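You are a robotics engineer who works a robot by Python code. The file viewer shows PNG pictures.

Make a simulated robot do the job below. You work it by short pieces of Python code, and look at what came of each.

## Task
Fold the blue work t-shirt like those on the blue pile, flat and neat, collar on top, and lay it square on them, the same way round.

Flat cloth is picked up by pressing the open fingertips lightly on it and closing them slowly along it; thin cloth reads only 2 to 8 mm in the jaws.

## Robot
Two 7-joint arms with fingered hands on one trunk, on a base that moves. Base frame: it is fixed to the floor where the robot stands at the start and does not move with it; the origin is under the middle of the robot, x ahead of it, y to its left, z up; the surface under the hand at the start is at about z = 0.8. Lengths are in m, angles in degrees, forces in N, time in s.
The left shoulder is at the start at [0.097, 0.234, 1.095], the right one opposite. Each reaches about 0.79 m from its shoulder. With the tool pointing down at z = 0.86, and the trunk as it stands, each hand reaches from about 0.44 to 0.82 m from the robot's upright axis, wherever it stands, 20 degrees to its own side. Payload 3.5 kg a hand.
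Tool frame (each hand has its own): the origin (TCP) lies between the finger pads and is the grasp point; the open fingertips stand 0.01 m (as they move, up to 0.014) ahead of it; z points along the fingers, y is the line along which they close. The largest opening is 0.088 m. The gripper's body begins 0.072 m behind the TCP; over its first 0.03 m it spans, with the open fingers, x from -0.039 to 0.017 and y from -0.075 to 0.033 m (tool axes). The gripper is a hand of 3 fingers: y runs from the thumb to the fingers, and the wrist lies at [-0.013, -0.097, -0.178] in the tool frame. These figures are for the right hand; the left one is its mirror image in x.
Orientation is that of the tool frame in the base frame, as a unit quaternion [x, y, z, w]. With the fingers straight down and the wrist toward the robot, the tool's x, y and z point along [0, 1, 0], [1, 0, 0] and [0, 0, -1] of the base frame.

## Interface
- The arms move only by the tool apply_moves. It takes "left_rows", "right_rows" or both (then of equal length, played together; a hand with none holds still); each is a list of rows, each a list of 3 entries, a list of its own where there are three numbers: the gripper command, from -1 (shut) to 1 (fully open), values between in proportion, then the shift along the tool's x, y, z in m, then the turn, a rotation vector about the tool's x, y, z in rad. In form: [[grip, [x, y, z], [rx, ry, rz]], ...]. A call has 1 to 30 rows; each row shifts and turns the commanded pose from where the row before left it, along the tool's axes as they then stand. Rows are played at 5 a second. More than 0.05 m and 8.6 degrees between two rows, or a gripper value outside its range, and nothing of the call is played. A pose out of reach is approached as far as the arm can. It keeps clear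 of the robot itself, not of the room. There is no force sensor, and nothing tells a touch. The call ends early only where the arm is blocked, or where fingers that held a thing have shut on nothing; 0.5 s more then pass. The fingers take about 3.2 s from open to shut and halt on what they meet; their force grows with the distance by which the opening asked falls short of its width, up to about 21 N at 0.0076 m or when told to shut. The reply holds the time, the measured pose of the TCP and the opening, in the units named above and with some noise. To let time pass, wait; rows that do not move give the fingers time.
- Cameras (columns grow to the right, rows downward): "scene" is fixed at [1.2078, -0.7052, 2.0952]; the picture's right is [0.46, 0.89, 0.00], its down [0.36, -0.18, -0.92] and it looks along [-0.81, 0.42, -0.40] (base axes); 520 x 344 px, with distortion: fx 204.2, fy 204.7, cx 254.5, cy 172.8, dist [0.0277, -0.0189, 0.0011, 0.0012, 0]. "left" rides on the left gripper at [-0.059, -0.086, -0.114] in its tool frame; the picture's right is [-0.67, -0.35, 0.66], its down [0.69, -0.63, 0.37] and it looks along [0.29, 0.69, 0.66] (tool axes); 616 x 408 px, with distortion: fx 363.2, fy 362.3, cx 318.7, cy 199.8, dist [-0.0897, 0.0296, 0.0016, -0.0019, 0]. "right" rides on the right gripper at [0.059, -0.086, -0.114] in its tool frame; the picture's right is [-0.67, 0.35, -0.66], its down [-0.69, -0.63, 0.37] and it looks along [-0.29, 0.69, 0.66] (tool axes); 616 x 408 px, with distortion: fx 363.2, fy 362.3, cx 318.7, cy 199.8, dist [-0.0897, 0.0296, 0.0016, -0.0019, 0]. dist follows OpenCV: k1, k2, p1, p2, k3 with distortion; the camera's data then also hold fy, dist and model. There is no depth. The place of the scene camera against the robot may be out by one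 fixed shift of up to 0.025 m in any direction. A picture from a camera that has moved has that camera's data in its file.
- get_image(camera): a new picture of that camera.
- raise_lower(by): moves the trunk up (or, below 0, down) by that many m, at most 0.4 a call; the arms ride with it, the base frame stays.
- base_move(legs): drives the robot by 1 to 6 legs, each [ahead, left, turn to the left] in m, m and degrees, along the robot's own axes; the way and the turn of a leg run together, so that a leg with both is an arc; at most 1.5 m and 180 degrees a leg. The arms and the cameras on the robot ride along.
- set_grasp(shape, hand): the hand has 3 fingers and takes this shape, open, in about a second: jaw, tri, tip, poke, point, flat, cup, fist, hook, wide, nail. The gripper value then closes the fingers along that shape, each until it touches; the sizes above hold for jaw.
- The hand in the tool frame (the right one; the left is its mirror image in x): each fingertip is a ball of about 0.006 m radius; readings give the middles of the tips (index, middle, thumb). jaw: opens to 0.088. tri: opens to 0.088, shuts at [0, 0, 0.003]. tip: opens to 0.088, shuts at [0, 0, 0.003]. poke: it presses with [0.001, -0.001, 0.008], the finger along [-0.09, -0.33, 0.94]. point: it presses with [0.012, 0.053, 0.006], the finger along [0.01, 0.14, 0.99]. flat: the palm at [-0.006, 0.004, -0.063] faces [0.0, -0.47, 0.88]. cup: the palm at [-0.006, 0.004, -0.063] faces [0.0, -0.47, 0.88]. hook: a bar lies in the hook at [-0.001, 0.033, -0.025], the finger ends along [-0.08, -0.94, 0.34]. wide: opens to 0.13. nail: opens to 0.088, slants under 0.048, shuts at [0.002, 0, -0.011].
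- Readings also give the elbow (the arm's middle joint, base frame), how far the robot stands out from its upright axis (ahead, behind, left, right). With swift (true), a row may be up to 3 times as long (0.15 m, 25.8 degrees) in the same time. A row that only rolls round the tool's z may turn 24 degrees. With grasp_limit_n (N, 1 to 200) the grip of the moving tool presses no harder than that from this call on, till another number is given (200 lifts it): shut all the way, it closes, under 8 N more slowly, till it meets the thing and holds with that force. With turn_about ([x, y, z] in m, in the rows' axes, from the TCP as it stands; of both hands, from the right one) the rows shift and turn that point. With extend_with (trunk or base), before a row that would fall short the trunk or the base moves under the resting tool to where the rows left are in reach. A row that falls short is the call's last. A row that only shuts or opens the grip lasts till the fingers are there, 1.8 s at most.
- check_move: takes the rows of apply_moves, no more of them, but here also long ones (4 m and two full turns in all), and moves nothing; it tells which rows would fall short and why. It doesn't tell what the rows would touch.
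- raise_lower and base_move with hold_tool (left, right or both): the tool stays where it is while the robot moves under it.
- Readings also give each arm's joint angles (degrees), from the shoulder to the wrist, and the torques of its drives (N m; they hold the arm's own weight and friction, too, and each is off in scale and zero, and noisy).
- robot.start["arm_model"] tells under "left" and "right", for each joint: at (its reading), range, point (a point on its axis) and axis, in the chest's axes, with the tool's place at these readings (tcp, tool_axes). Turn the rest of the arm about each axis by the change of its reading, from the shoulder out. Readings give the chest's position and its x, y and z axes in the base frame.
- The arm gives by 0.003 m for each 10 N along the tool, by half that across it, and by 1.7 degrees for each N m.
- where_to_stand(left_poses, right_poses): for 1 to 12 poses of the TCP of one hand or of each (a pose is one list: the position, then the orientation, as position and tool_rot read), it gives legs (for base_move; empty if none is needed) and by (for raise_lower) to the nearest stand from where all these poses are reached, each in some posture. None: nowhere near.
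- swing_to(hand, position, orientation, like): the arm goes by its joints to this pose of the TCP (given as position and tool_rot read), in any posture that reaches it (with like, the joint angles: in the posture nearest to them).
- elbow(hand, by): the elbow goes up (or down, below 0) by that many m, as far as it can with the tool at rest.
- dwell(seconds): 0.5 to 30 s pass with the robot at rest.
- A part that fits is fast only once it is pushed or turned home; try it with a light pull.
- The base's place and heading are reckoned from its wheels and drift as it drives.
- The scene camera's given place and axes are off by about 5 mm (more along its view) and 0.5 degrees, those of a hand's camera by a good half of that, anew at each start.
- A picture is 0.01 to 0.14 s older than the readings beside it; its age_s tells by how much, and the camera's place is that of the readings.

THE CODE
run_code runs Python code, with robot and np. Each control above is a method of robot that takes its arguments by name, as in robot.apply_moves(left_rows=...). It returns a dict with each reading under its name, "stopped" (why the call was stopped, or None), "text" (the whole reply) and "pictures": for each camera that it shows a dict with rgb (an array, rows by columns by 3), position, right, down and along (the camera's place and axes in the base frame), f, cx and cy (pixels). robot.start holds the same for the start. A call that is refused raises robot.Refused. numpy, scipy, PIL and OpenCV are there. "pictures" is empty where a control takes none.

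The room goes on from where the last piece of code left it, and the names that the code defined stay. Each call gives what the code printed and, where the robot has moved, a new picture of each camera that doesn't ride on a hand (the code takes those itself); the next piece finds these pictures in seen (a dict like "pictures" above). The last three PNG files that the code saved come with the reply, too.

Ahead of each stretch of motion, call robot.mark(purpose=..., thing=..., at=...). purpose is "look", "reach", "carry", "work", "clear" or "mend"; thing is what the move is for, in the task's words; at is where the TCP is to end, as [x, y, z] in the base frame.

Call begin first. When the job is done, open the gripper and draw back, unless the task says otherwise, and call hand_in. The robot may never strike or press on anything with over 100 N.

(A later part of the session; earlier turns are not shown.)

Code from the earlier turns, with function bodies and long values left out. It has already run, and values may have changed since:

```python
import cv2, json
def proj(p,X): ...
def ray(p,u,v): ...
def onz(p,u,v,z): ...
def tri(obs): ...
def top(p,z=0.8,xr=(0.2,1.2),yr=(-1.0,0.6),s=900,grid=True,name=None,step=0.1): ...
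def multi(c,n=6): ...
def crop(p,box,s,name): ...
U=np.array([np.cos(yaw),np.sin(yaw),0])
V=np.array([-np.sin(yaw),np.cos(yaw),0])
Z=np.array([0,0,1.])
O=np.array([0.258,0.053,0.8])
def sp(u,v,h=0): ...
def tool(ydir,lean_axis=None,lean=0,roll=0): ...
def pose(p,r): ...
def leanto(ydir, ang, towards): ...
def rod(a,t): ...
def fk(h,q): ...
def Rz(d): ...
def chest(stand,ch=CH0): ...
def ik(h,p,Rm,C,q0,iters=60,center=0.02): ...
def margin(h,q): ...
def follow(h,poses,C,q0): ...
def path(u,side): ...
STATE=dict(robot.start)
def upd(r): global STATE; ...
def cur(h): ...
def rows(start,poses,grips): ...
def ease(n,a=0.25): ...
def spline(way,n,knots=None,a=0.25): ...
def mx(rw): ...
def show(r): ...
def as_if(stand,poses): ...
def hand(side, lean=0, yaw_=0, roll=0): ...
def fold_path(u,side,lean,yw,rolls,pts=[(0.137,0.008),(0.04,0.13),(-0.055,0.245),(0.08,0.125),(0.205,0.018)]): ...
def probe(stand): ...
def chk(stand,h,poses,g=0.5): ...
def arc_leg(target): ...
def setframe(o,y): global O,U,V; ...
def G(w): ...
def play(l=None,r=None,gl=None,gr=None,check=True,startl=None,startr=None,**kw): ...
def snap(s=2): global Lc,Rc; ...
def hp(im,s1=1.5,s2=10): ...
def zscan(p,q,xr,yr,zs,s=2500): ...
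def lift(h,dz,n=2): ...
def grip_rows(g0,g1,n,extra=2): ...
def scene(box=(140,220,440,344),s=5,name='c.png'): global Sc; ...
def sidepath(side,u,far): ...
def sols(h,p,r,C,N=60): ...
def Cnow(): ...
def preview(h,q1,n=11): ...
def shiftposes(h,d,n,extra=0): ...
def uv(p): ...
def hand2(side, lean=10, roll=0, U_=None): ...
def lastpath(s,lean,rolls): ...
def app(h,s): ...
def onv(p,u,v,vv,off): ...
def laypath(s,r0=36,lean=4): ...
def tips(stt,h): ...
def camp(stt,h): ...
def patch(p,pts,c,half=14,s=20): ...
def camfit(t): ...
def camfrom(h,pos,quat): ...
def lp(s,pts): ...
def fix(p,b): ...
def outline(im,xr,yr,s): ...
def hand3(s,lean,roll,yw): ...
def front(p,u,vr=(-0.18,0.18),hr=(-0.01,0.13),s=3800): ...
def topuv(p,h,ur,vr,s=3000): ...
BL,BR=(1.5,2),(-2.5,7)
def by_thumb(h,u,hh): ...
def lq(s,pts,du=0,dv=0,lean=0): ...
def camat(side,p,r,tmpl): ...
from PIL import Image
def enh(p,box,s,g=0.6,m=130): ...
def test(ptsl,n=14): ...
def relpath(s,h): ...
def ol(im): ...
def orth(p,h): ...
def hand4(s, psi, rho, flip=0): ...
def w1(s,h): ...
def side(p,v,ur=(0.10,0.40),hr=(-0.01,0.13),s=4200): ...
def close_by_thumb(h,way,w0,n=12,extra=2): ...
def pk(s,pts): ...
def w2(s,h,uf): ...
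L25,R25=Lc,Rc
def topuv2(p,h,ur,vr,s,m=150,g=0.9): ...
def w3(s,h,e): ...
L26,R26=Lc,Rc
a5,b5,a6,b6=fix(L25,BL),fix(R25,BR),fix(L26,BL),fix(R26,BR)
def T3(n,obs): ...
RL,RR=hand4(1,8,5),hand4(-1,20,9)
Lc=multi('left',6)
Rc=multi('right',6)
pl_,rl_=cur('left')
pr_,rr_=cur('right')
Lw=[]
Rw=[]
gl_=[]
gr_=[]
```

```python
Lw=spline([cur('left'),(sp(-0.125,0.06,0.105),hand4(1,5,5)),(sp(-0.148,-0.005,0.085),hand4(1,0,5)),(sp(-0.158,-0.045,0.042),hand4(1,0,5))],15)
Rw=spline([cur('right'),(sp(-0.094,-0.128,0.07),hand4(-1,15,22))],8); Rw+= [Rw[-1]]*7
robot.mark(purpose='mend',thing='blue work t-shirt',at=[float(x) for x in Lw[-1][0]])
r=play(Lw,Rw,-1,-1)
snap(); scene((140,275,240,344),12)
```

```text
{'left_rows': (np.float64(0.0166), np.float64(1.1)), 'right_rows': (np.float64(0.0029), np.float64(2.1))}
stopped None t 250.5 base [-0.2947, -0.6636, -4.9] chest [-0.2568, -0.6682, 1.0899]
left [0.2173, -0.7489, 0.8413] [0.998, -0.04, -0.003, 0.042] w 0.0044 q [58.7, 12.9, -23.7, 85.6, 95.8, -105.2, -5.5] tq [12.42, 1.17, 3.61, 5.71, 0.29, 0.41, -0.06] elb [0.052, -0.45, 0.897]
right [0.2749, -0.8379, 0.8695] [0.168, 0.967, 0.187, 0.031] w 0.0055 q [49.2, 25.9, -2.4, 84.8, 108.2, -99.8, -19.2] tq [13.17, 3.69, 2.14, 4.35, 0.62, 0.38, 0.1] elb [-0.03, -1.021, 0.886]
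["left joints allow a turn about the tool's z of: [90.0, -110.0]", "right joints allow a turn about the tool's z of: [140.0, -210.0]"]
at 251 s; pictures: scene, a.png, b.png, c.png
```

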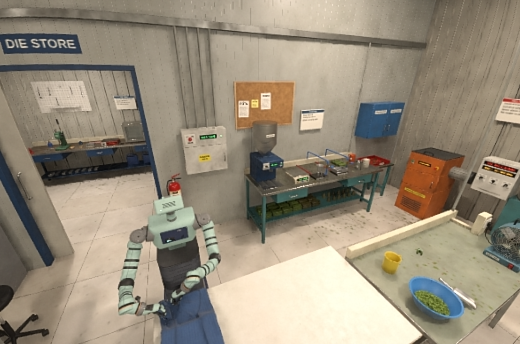

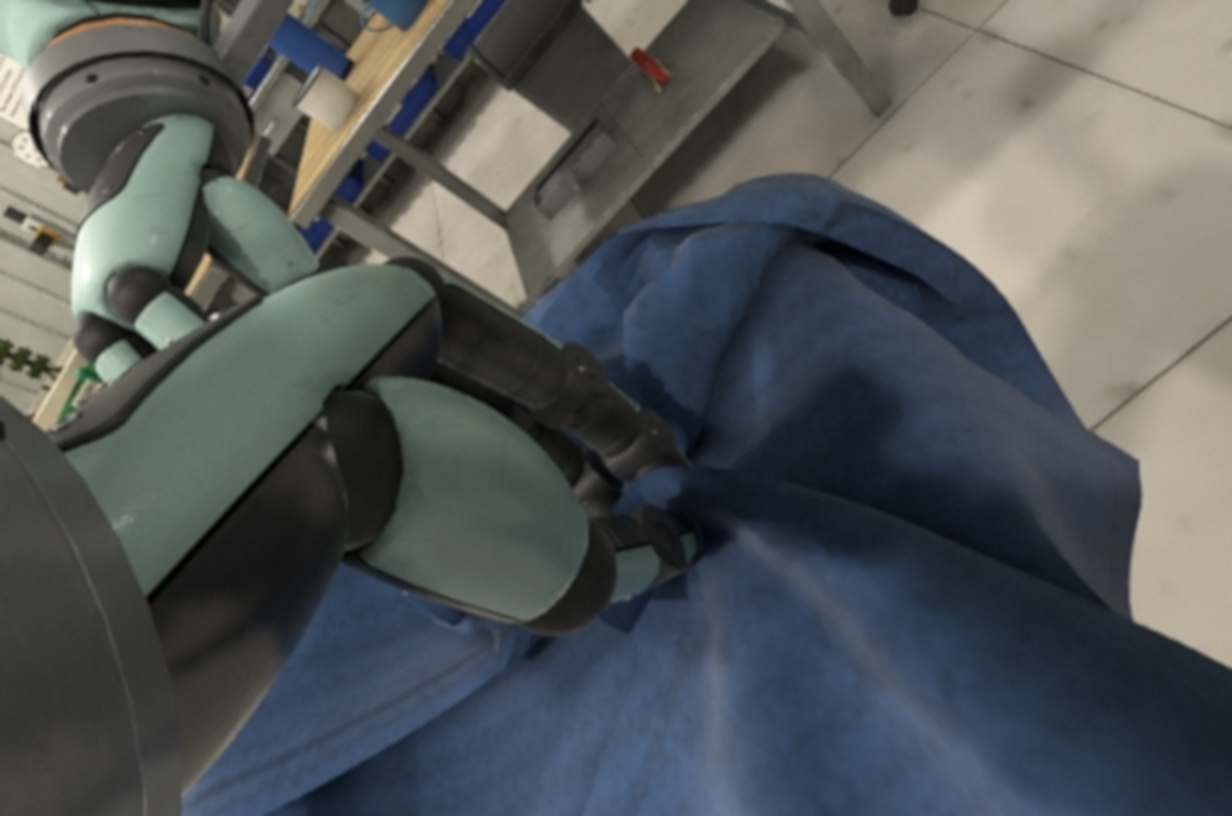

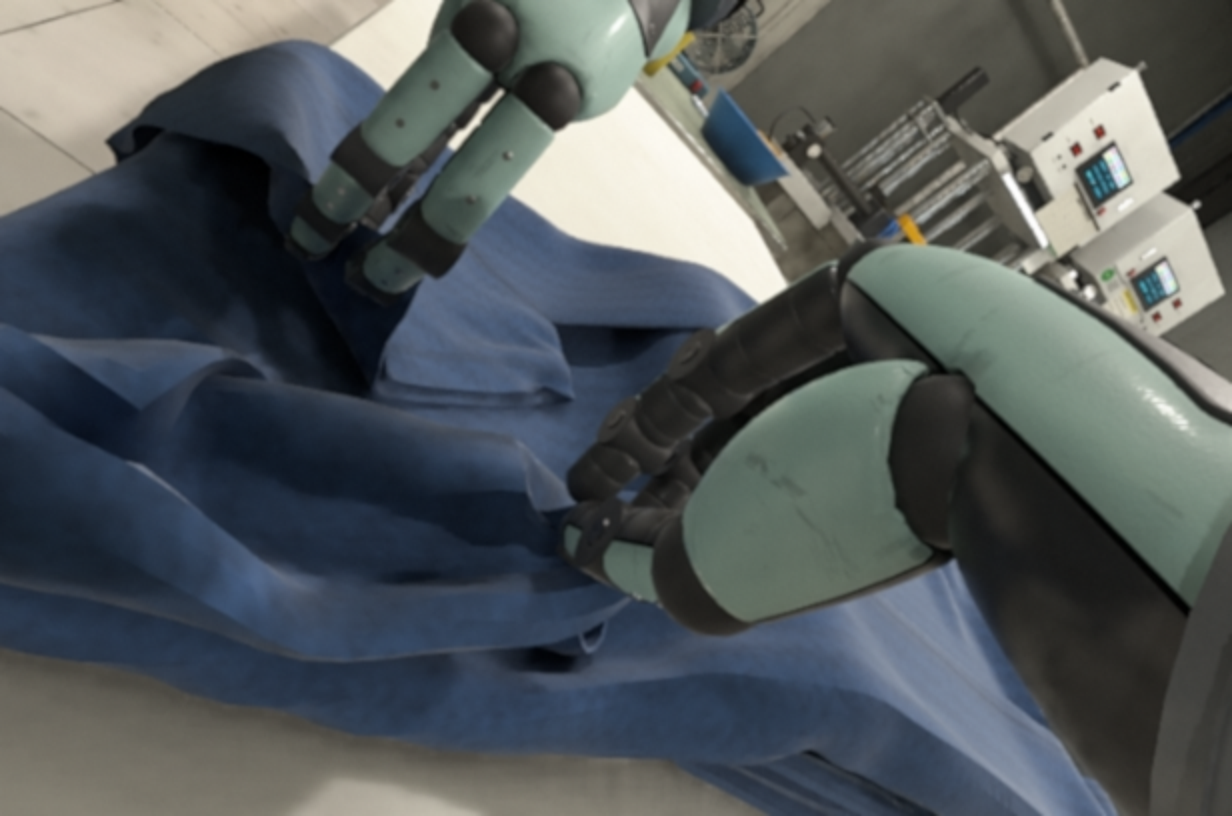

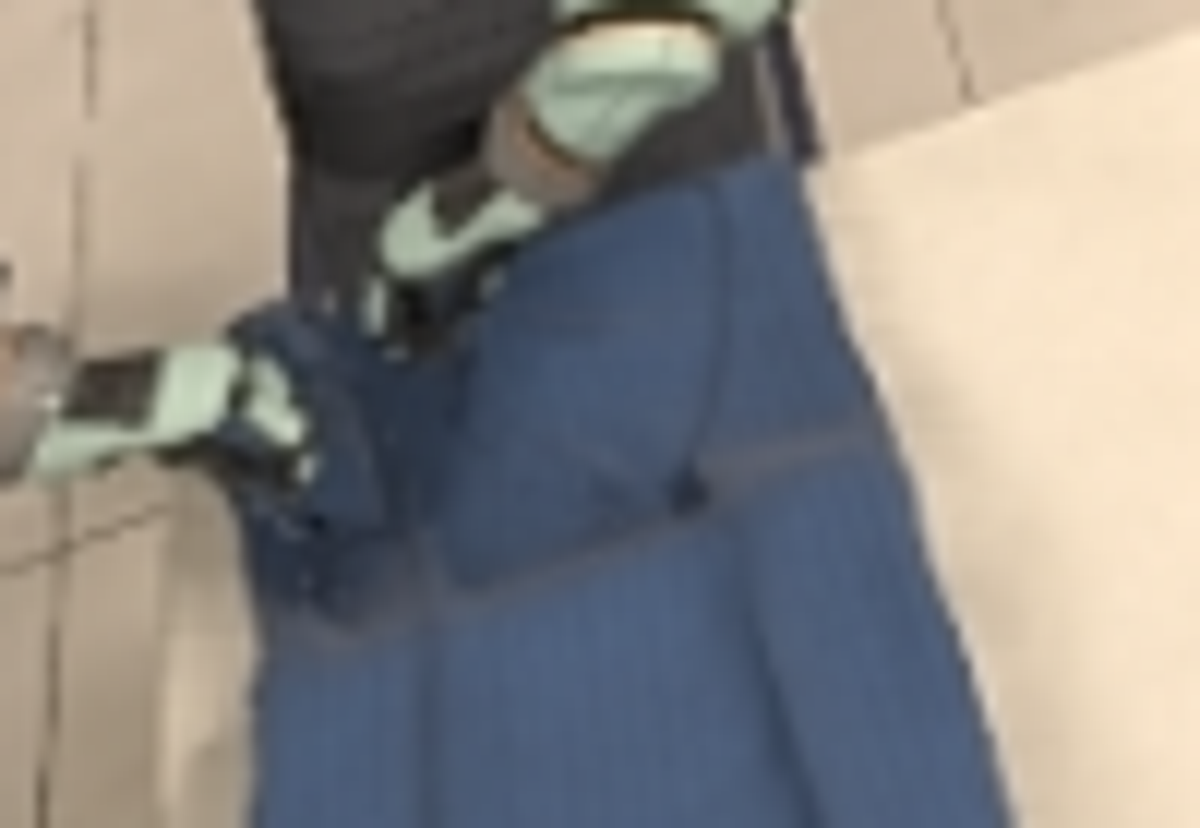

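```python
Sc=multi('scene',12)
def edgescan(S,us,hfun,side_):
    out=[]
    for u in us:
        h=hfun(u); vv=np.arange(0.08,0.24,0.001)*side_
        q=proj(S,O+h*Z+u*U+vv[:,None]*V).astype(np.float32)
        g=cv2.remap(S['rgb'].astype(np.float32),q[None,:,0],q[None,:,1],cv2.INTER_LINEAR)[0]
        red=g[:,0]; thr=(np.percentile(red,15)+np.percentile(red,85))/2; i=np.where(red<thr)[0]
        out.append(round(float(vv[i.max()]),3) if len(i) else None)
    return out
us=[0.1,0.05,0.0,-0.05,-0.1,-0.15,-0.19]
hf=lambda u:np.interp(u,[-0.07,0.01],[0.012,0.066])
print(us); print('left',edgescan(Sc,us,hf,1)); print('right',edgescan(Sc,us,hf,-1))
Image.fromarray(topuv2(Sc,0.02,(-0.3,0.12),(-0.22,0.22),2000,m=200)).save('a.png')
```

```text
[0.1, 0.05, 0.0, -0.05, -0.1, -0.15, -0.19]
left [0.168, 0.164, 0.162, 0.161, 0.154, 0.151, 0.149]
right [None, -0.239, -0.132, -0.134, -0.145, -0.168, -0.205]
at 251 s; pictures: a.png
```

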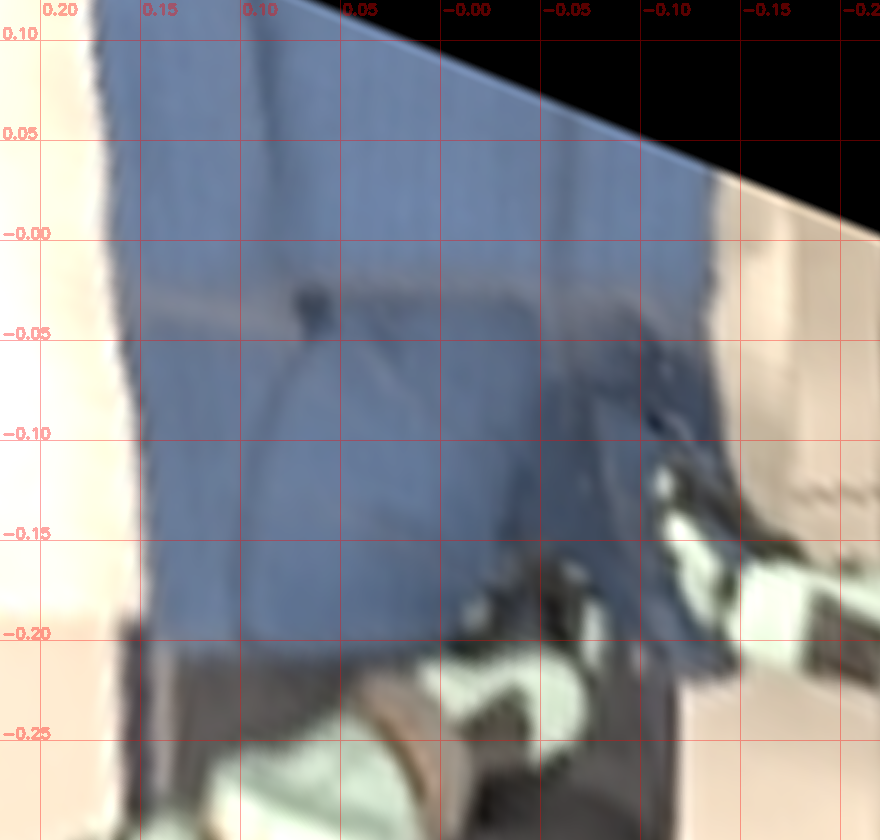

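```python
RLv=hand4(1,0,0)
a=spline([cur('left'),(sp(-0.159,-0.059,0.024),RLv)],5)
b=[(sp(-0.159,-0.059-0.004*i,0.024+0.0035*i),RLv) for i in (1,2,3)]
c_=spline([b[-1],(sp(-0.159,-0.065,0.07),RLv),(sp(-0.15,0.05,0.15),hand4(1,25,5)),(sp(-0.16,0.21,0.2),hand4(1,65,0))],17)
Lw=a+b+c_; gl_=[-1]*5+[G(0.01),G(0.018),G(0.026)]+[G(0.03)]*17
robot.mark(purpose='mend',thing='blue work t-shirt',at=[float(x) for x in Lw[-1][0]])
r=play(Lw,None,gl_,None)
snap()
```

```text
{'left_rows': (np.float64(0.0323), np.float64(5.2))}
stopped None t 256.1 base [-0.2946, -0.6636, -4.9] chest [-0.2568, -0.6672, 1.0892]
left [0.2365, -0.4936, 1.0009] [0.865, 0.502, 0.001, 0.002] w 0.0276 q [58.9, 61.3, -14.7, 118.8, 106.2, -113.5, 66.2] tq [9.78, 4.93, 5.47, 0.54, -0.06, 0.29, -0.02] elb [0.03, -0.232, 1.019]
right [0.2749, -0.8372, 0.8701] [0.168, 0.968, 0.187, 0.031] w 0.0055 q [49.3, 26.0, -2.4, 84.9, 108.3, -99.8, -19.1] tq [13.12, 4.01, 2.06, 4.2, 0.56, 0.36, 0.07] elb [-0.03, -1.021, 0.886]
["left joints allow a turn about the tool's z of: [90.0, -80.0]"]
at 256 s; pictures: scene, a.png, b.png
```

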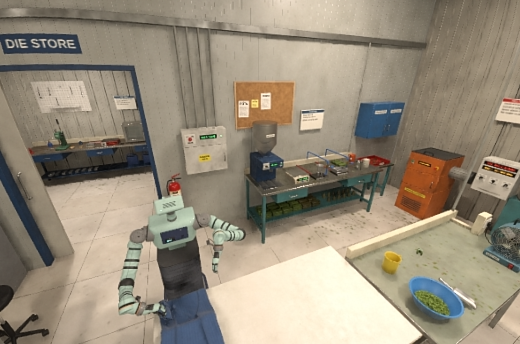

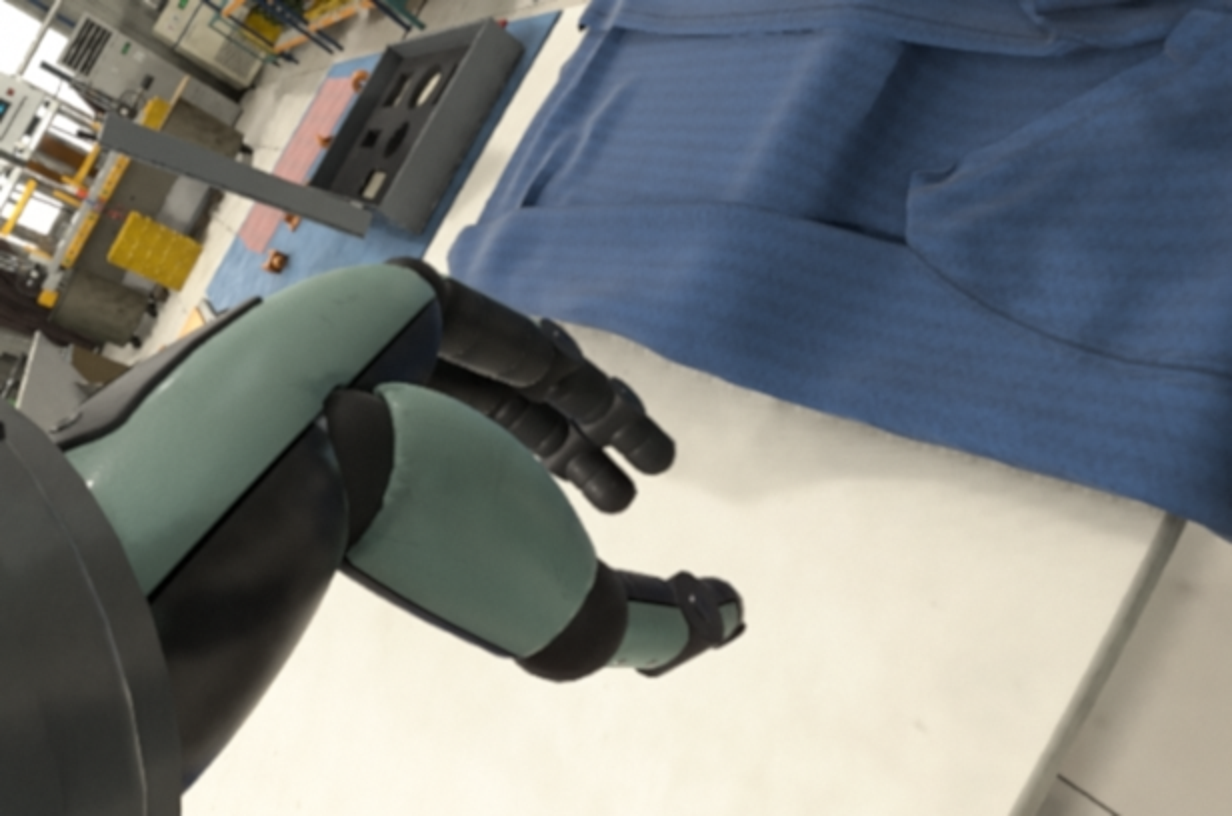

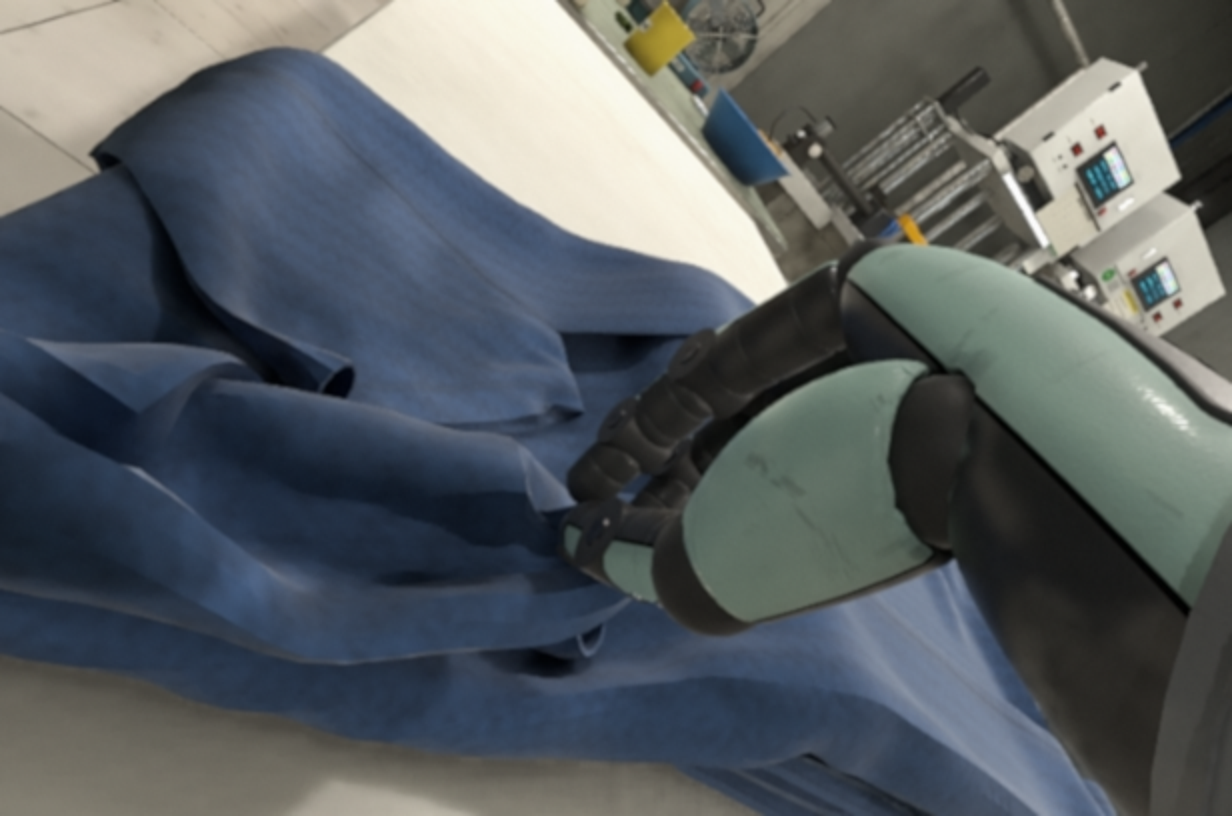

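```python
Rw=spline([cur('right'),(sp(-0.115,-0.07,0.115),hand4(-1,8,12)),(sp(-0.14,-0.005,0.095),hand4(-1,0,5)),(sp(-0.15,0.035,0.05),hand4(-1,0,3))],16)
robot.mark(purpose='mend',thing='blue work t-shirt',at=[float(x) for x in Rw[-1][0]])
r=play(None,Rw,None,-1)
snap(); Sc=multi('scene',12)
print('left',edgescan(Sc,us,hf,1)); print('right',edgescan(Sc,us,hf,-1))
Image.fromarray(topuv2(Sc,0.02,(-0.3,0.12),(-0.22,0.22),2000,m=200)).save('c.png')
```

```text
{'right_rows': (np.float64(0.0171), np.float64(2.5))}
stopped None t 260.4 base [-0.2947, -0.6635, -4.9] chest [-0.2564, -0.6667, 1.0889]
left [0.2366, -0.4935, 1.0006] [0.865, 0.502, 0.001, 0.002] w 0.0276 q [59.0, 61.4, -14.7, 118.9, 106.3, -113.5, 66.3] tq [9.75, 5.18, 5.6, 0.5, -0.05, 0.23, -0.07] elb [0.031, -0.232, 1.019]
right [0.2324, -0.6705, 0.8502] [0.039, 0.999, 0.028, 0.002] w 0.0055 q [62.6, 14.3, -25.9, 83.0, 98.1, -104.7, -5.6] tq [13.47, 0.89, 3.05, 4.38, 0.53, 0.25, 0.1] elb [0.021, -0.938, 0.913]
["right joints allow a turn about the tool's z of: [110.0, -80.0]"]
left [0.168, 0.164, 0.162, 0.159, 0.15, 0.145, 0.142]
right [None, -0.239, -0.131, -0.222, -0.136, -0.138, -0.139]
at 260 s; pictures: scene, a.png, b.png, c.png
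```

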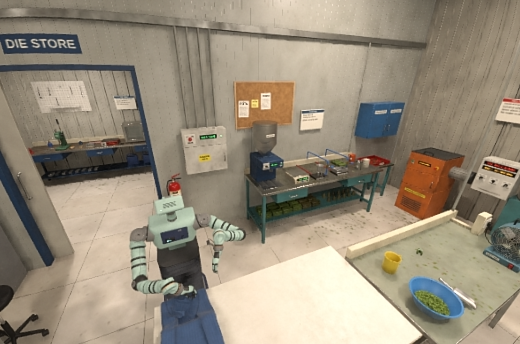

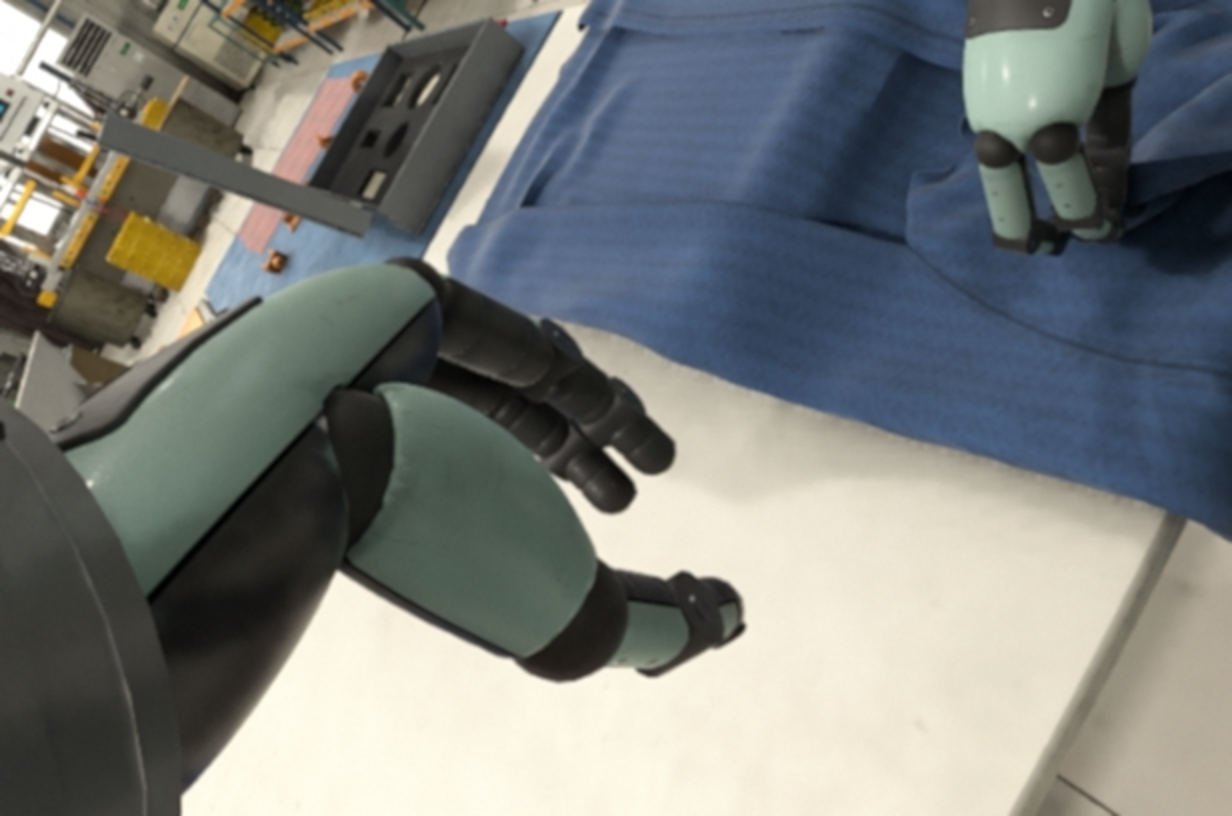

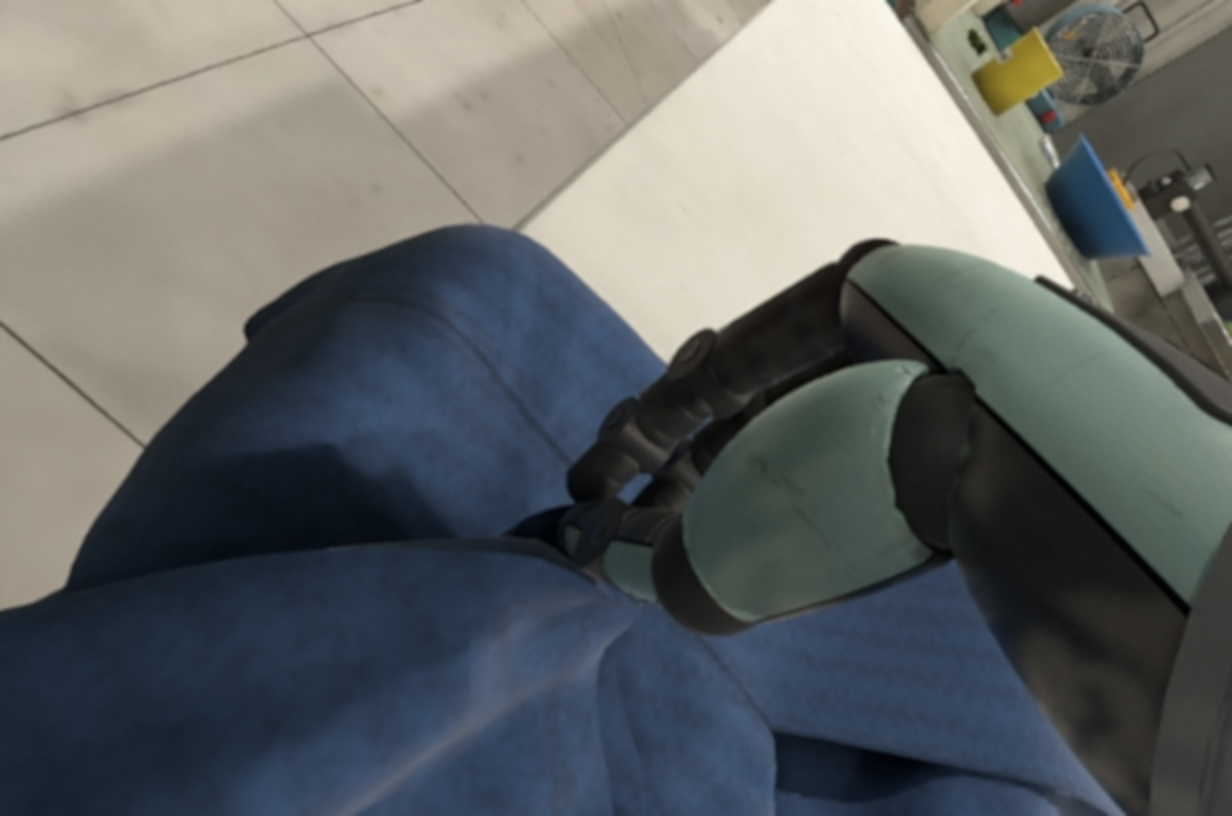

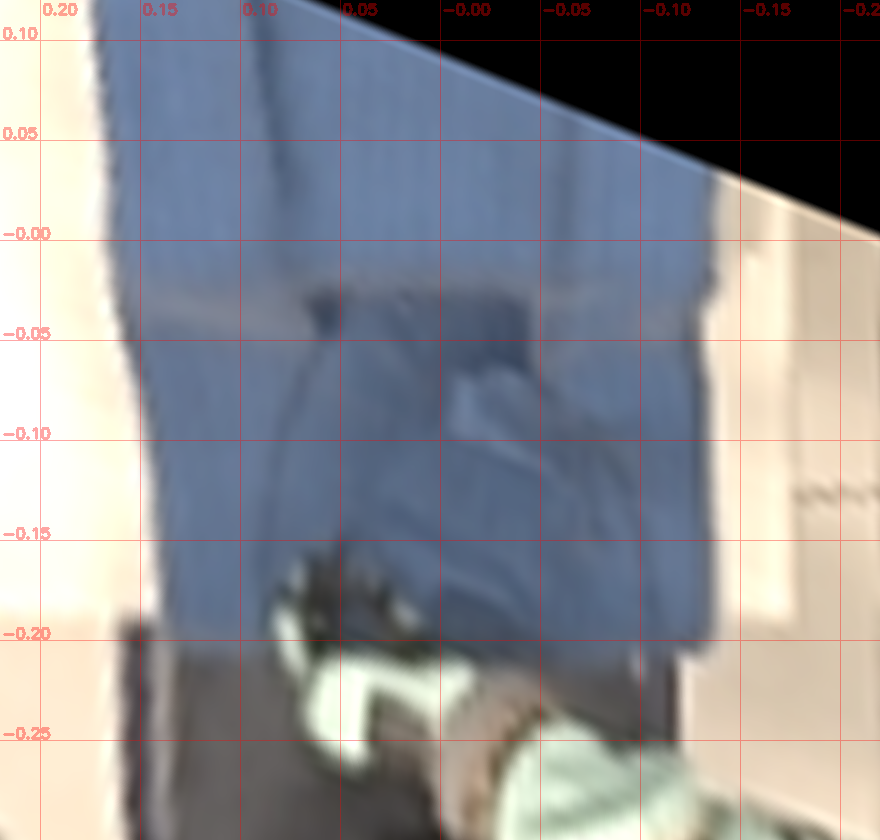

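```python
RRv=hand4(-1,0,0)
Rw=spline([cur('right'),(sp(-0.153,0.058,0.044),RRv),(sp(-0.155,0.069,0.03),RRv)],6)
robot.mark(purpose='mend',thing='blue work t-shirt',at=[float(x) for x in Rw[-1][0]])
r=play(None,Rw,None,-1)
snap(); Sc=multi('scene',12)
print('left',edgescan(Sc,us,hf,1)); print('right',edgescan(Sc,us,hf,-1))
Image.fromarray(topuv2(Sc,0.02,(-0.3,0.12),(-0.22,0.22),2000,m=200)).save('c.png')
```

```text
{'right_rows': (np.float64(0.009), np.float64(1.1))}
stopped None t 262.0 base [-0.2947, -0.6636, -4.9] chest [-0.2566, -0.6665, 1.0894]
left [0.2366, -0.4935, 1.0007] [0.865, 0.502, 0.001, 0.002] w 0.0276 q [58.9, 61.3, -14.8, 118.8, 106.2, -113.5, 66.2] tq [9.43, 4.87, 5.49, 0.36, -0.07, 0.26, -0.1] elb [0.031, -0.232, 1.019]
right [0.2304, -0.636, 0.8299] [0.044, 0.999, -0.003, 0.0] w 0.0053 q [66.5, 12.8, -34.5, 78.0, 94.4, -97.4, -5.3] tq [14.73, 0.86, 2.79, 3.84, 0.51, 0.32, 0.03] elb [0.032, -0.923, 0.927]
["right joints allow a turn about the tool's z of: [110.0, -60.0]"]
left [0.168, 0.164, 0.162, 0.159, 0.15, 0.145, 0.142]
right [None, -0.239, -0.217, -0.223, -0.123, -0.125, -0.124]
at 263 s; pictures: scene, a.png, b.png, c.png
```

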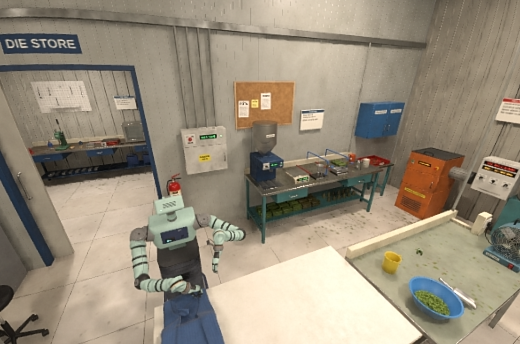

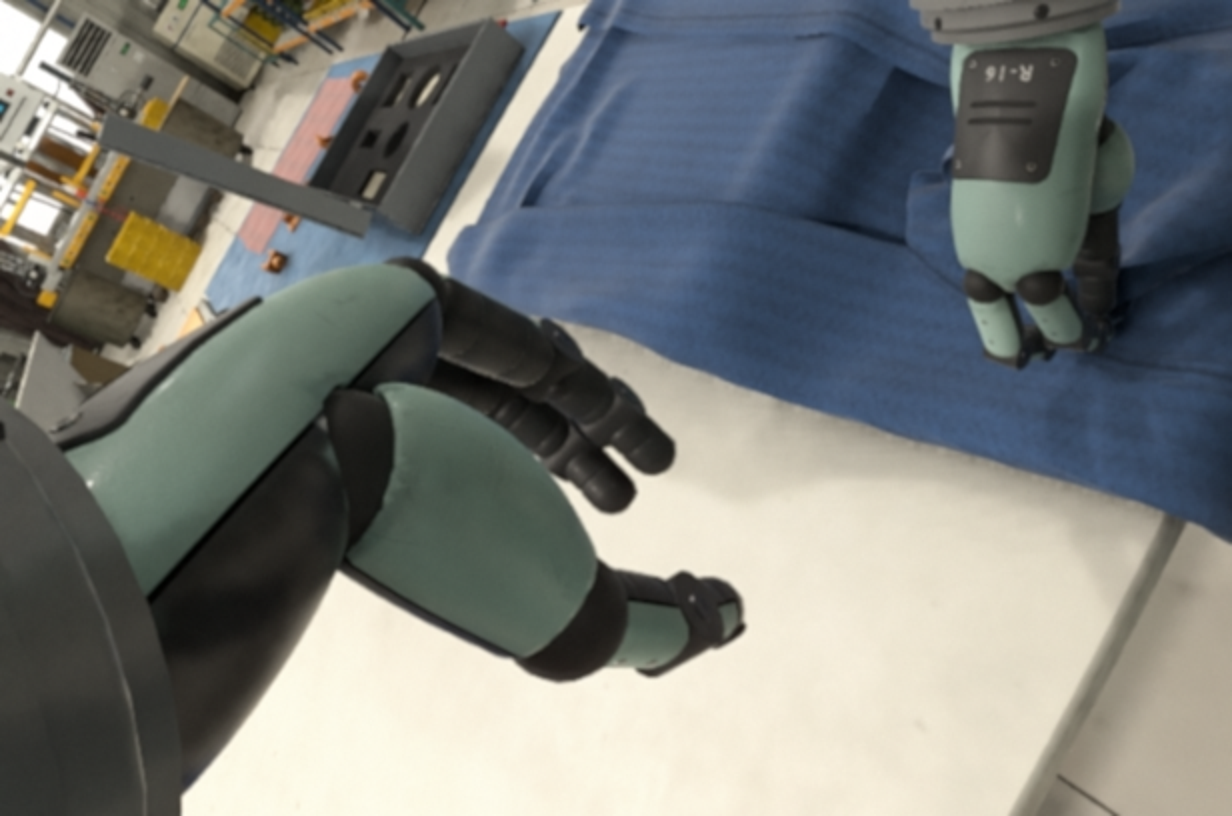

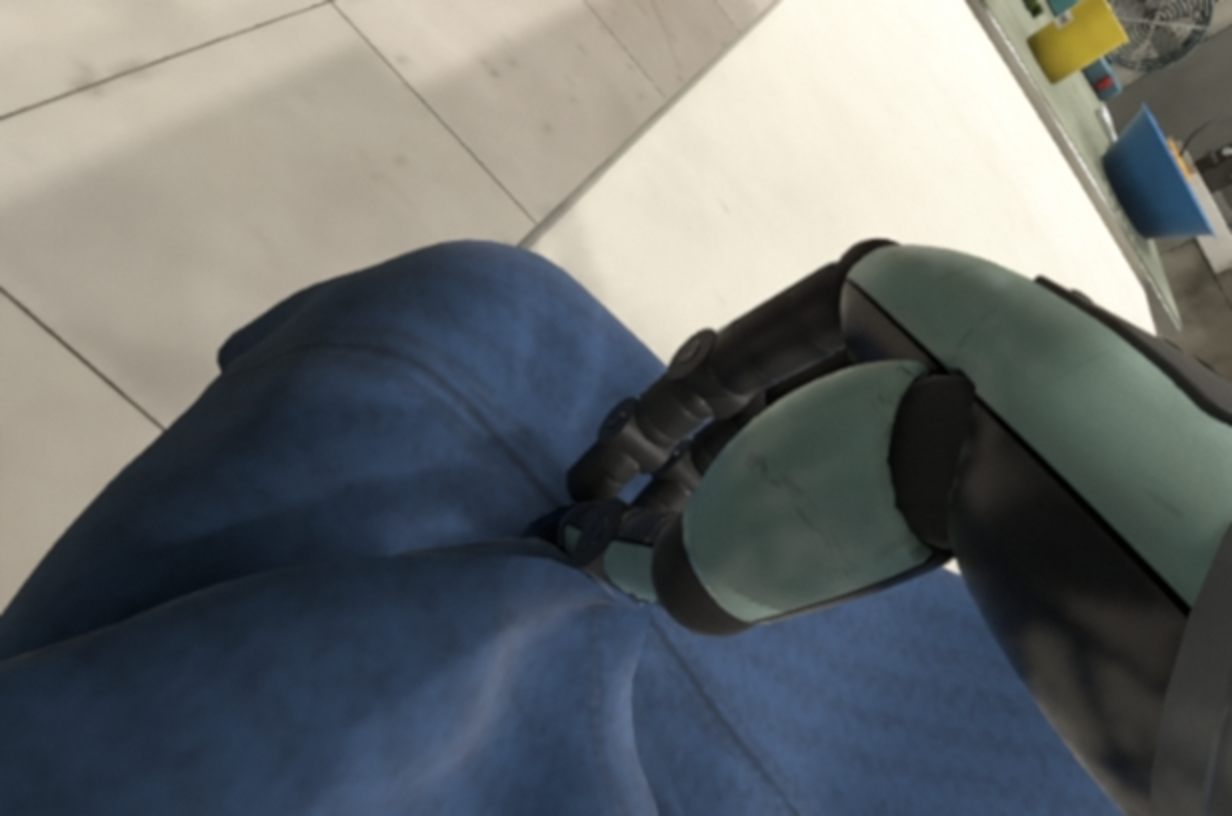

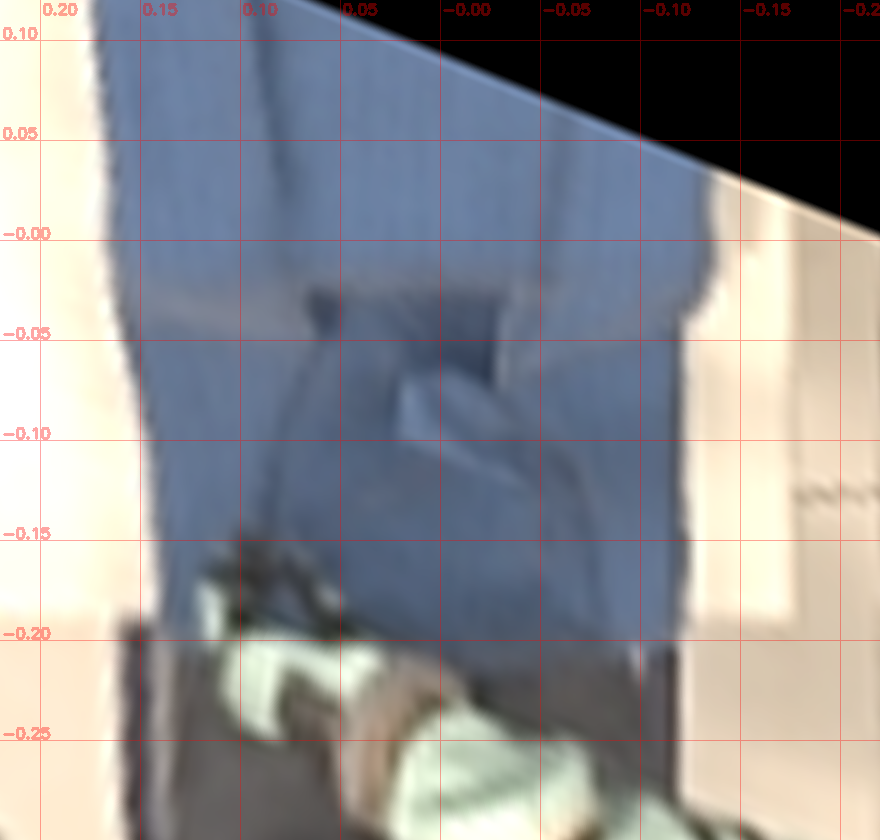

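```python
b=[(sp(-0.155,0.069+0.004*i,0.03+0.003*i),RRv) for i in (1,2,3)]
c_=spline([b[-1],(sp(-0.155,0.075,0.075),RRv),(sp(-0.15,-0.04,0.155),hand4(-1,25,5)),(sp(-0.16,-0.19,0.21),hand4(-1,70,0))],17)
Rw=b+c_; gr_=[G(0.01),G(0.018),G(0.026)]+[G(0.03)]*17
robot.mark(purpose='mend',thing='blue work t-shirt',at=[float(x) for x in Rw[-1][0]])
r=play(None,Rw,None,gr_)
Lc=multi('left',8);Rc=multi('right',8); L28,R28=Lc,Rc; L_,R_=fix(Lc,BL),fix(Rc,BR)
Image.fromarray(np.hstack([topuv2(L_,0.02,(-0.28,0.08),(-0.15,0.19),2400),topuv2(R_,0.02,(-0.28,0.08),(-0.19,0.15),2400)])).save('a.png')
Image.fromarray(np.hstack([topuv2(L_,0.066,(0.0,0.38),(-0.18,0.19),2200),topuv2(R_,0.066,(0.0,0.38),(-0.19,0.18),2200)])).save('b.png')
Image.fromarray(np.hstack([enh(Lc,(200,0,616,290),2,1.0,140),enh(Rc,(0,0,416,290),2,1.0,140)])).save('c.png')
```

```text
{'right_rows': (np.float64(0.0345), np.float64(5.5))}
stopped None t 267.6 base [-0.2947, -0.6636, -4.9] chest [-0.2568, -0.6676, 1.0889]
left [0.2365, -0.4944, 1.0008] [0.865, 0.502, 0.001, 0.002] w 0.0276 q [59.0, 61.3, -14.7, 118.8, 106.2, -113.5, 66.2] tq [9.91, 5.27, 5.46, 0.33, -0.04, 0.25, -0.06] elb [0.031, -0.232, 1.019]
right [0.2047, -0.8945, 1.0088] [0.605, 0.797, 0.002, -0.002] w 0.0281 q [68.7, 63.4, -26.6, 118.9, 104.2, -109.6, 75.2] tq [11.25, 4.58, 4.56, 0.39, -0.07, 0.09, 0.11] elb [-0.033, -1.142, 1.053]
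["right joints allow a turn about the tool's z of: [120.0, -90.0]"]
at 268 s; pictures: scene, a.png, b.png, c.png
```

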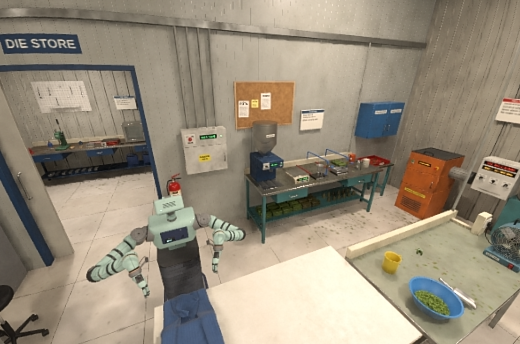

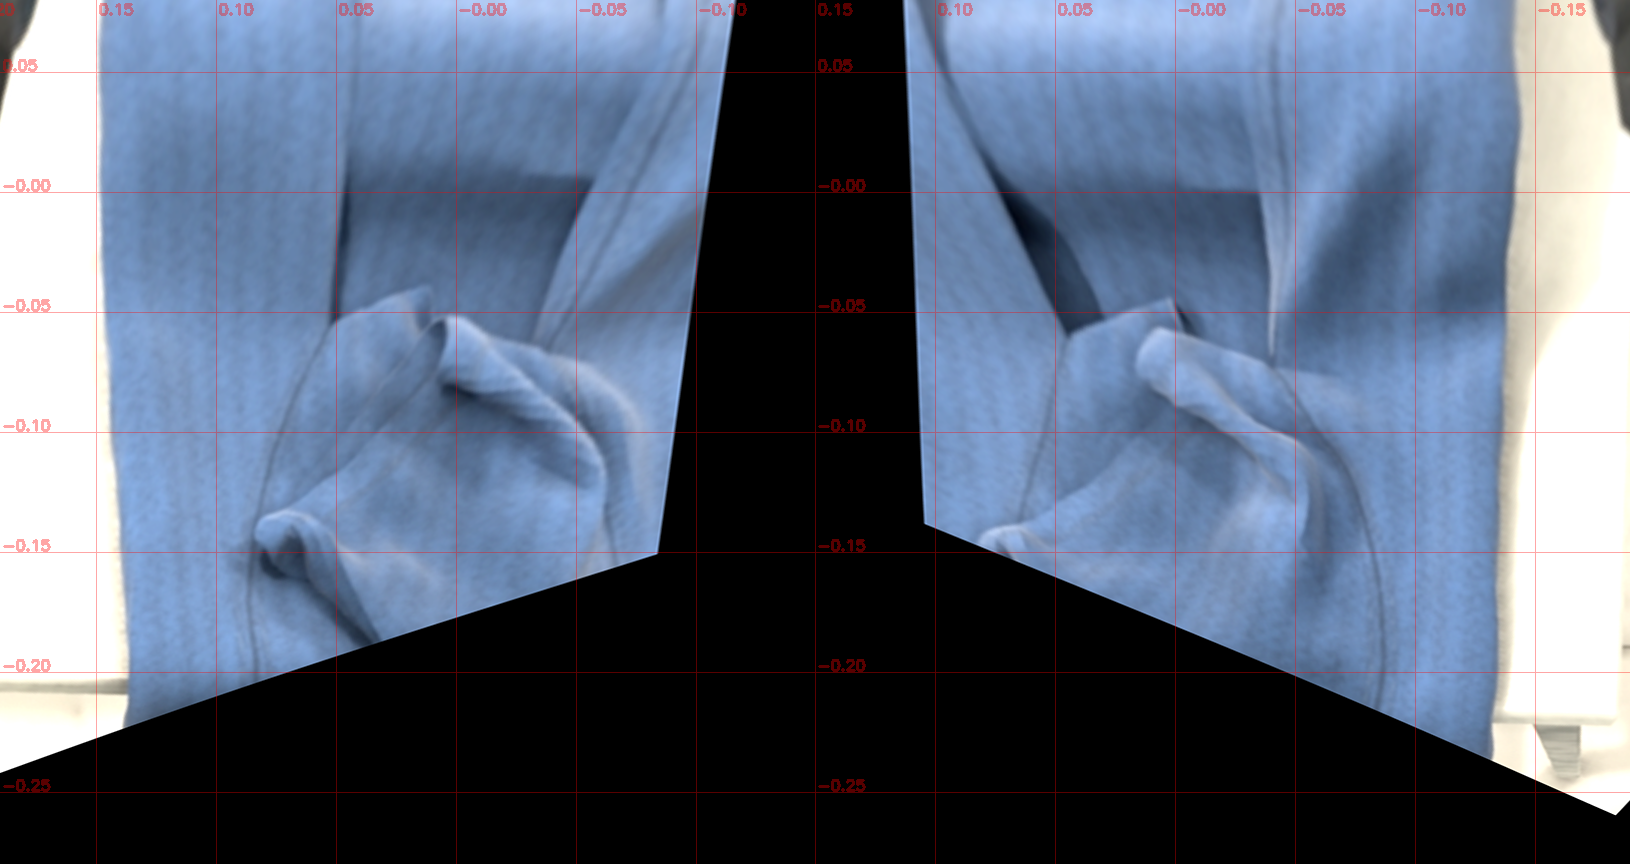

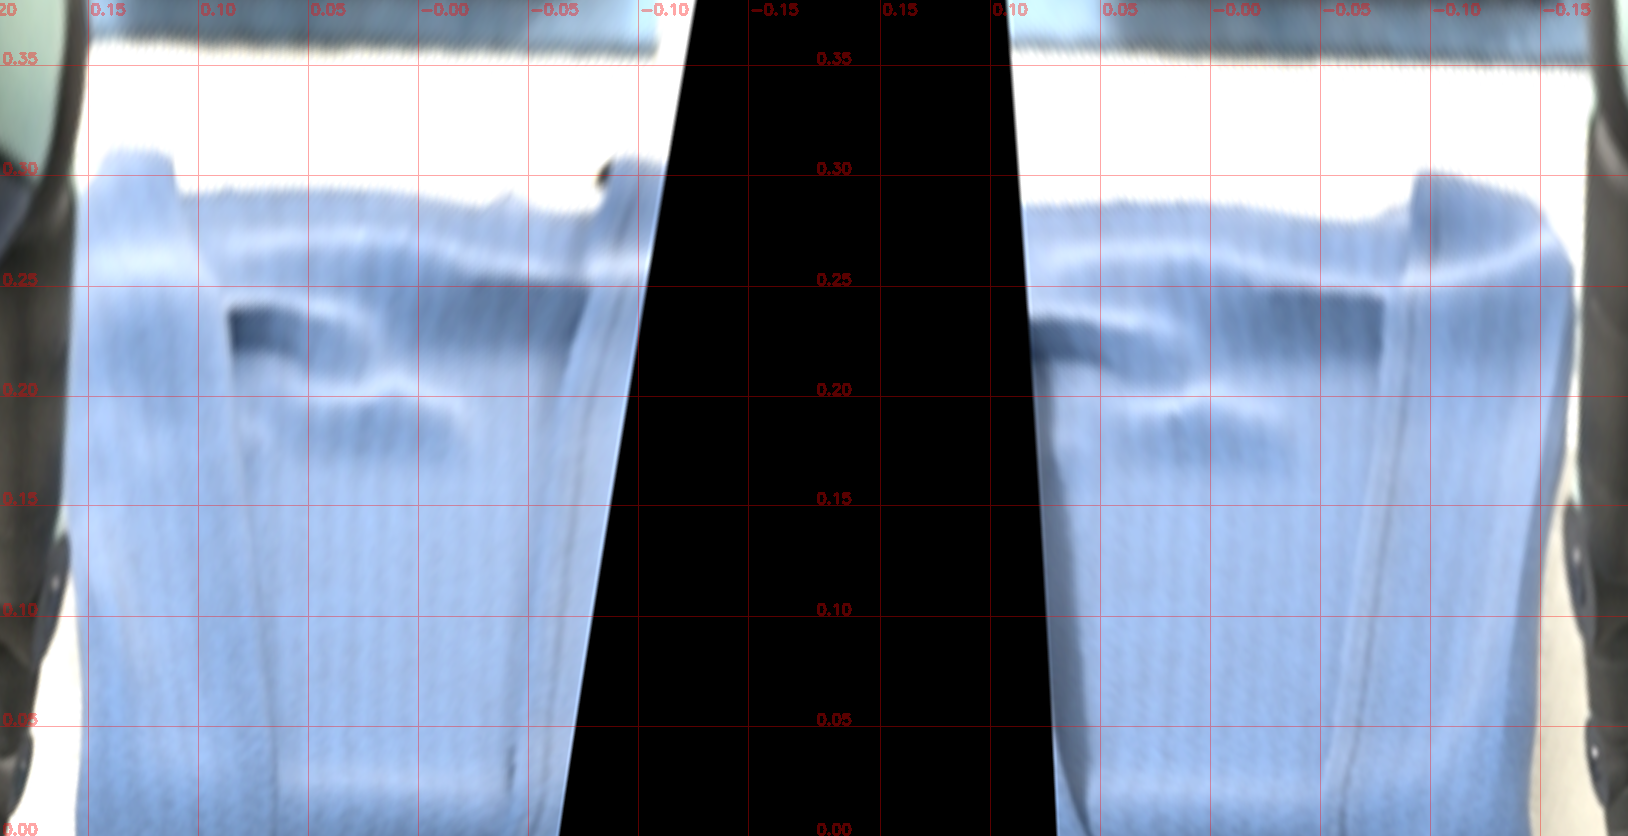

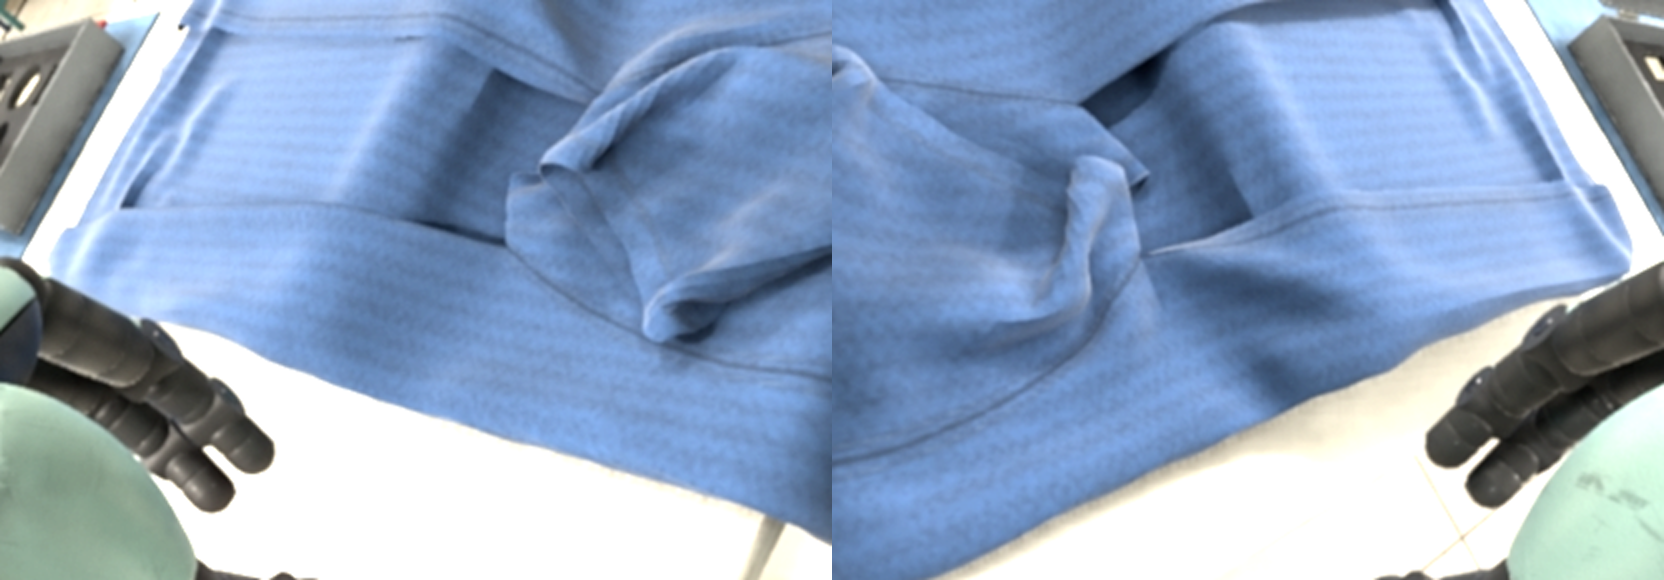

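```python
robot.mark(purpose='mend',thing='blue work t-shirt',at=[float(x) for x in sp(0.22,0.13,0.14)])
r=upd(robot.base_move(legs=[[0.21,0,0]])); show(r)
Lm=multi('left',6);Rm=multi('right',6); L29,R29=Lm,Rm
print(uv(cur('left')[0]),uv(cur('right')[0]),uv(Lm['position']),uv(Rm['position']))
L_,R_=fix(Lm,BL),fix(Rm,BR)
Image.fromarray(np.hstack([topuv2(L_,0.066,(0.0,0.38),(-0.18,0.19),2200),topuv2(R_,0.066,(0.0,0.38),(-0.19,0.18),2200)])).save('b.png')
Image.fromarray(np.hstack([enh(Lm,(280,0,616,290),2.5,1.0,140),enh(Rm,(0,0,336,290),2.5,1.0,140)])).save('c.png')
```

```text
stopped None t 269.9 base [-0.0908, -0.6829, -4.8] chest [-0.0548, -0.6857, 1.089]
left [0.4383, -0.5124, 1.0011] [0.865, 0.502, 0.001, 0.002] w 0.0276 q [59.0, 61.4, -14.7, 118.9, 106.3, -113.5, 66.3] tq [9.37, 5.43, 5.54, 0.69, -0.09, 0.28, -0.06] elb [0.233, -0.25, 1.019]
right [0.4065, -0.912, 1.0091] [0.605, 0.797, 0.002, -0.002] w 0.0281 q [68.8, 63.4, -26.7, 119.0, 104.2, -109.7, 75.4] tq [11.06, 5.21, 4.44, 0.18, -0.07, 0.05, 0.09] elb [0.169, -1.16, 1.054]
[0.0427 0.2087 0.2011] [ 0.0431 -0.1922  0.2091] [-0.0598  0.1916  0.3142] [-0.058  -0.1681  0.3245]
at 270 s; pictures: scene, b.png, c.png
```

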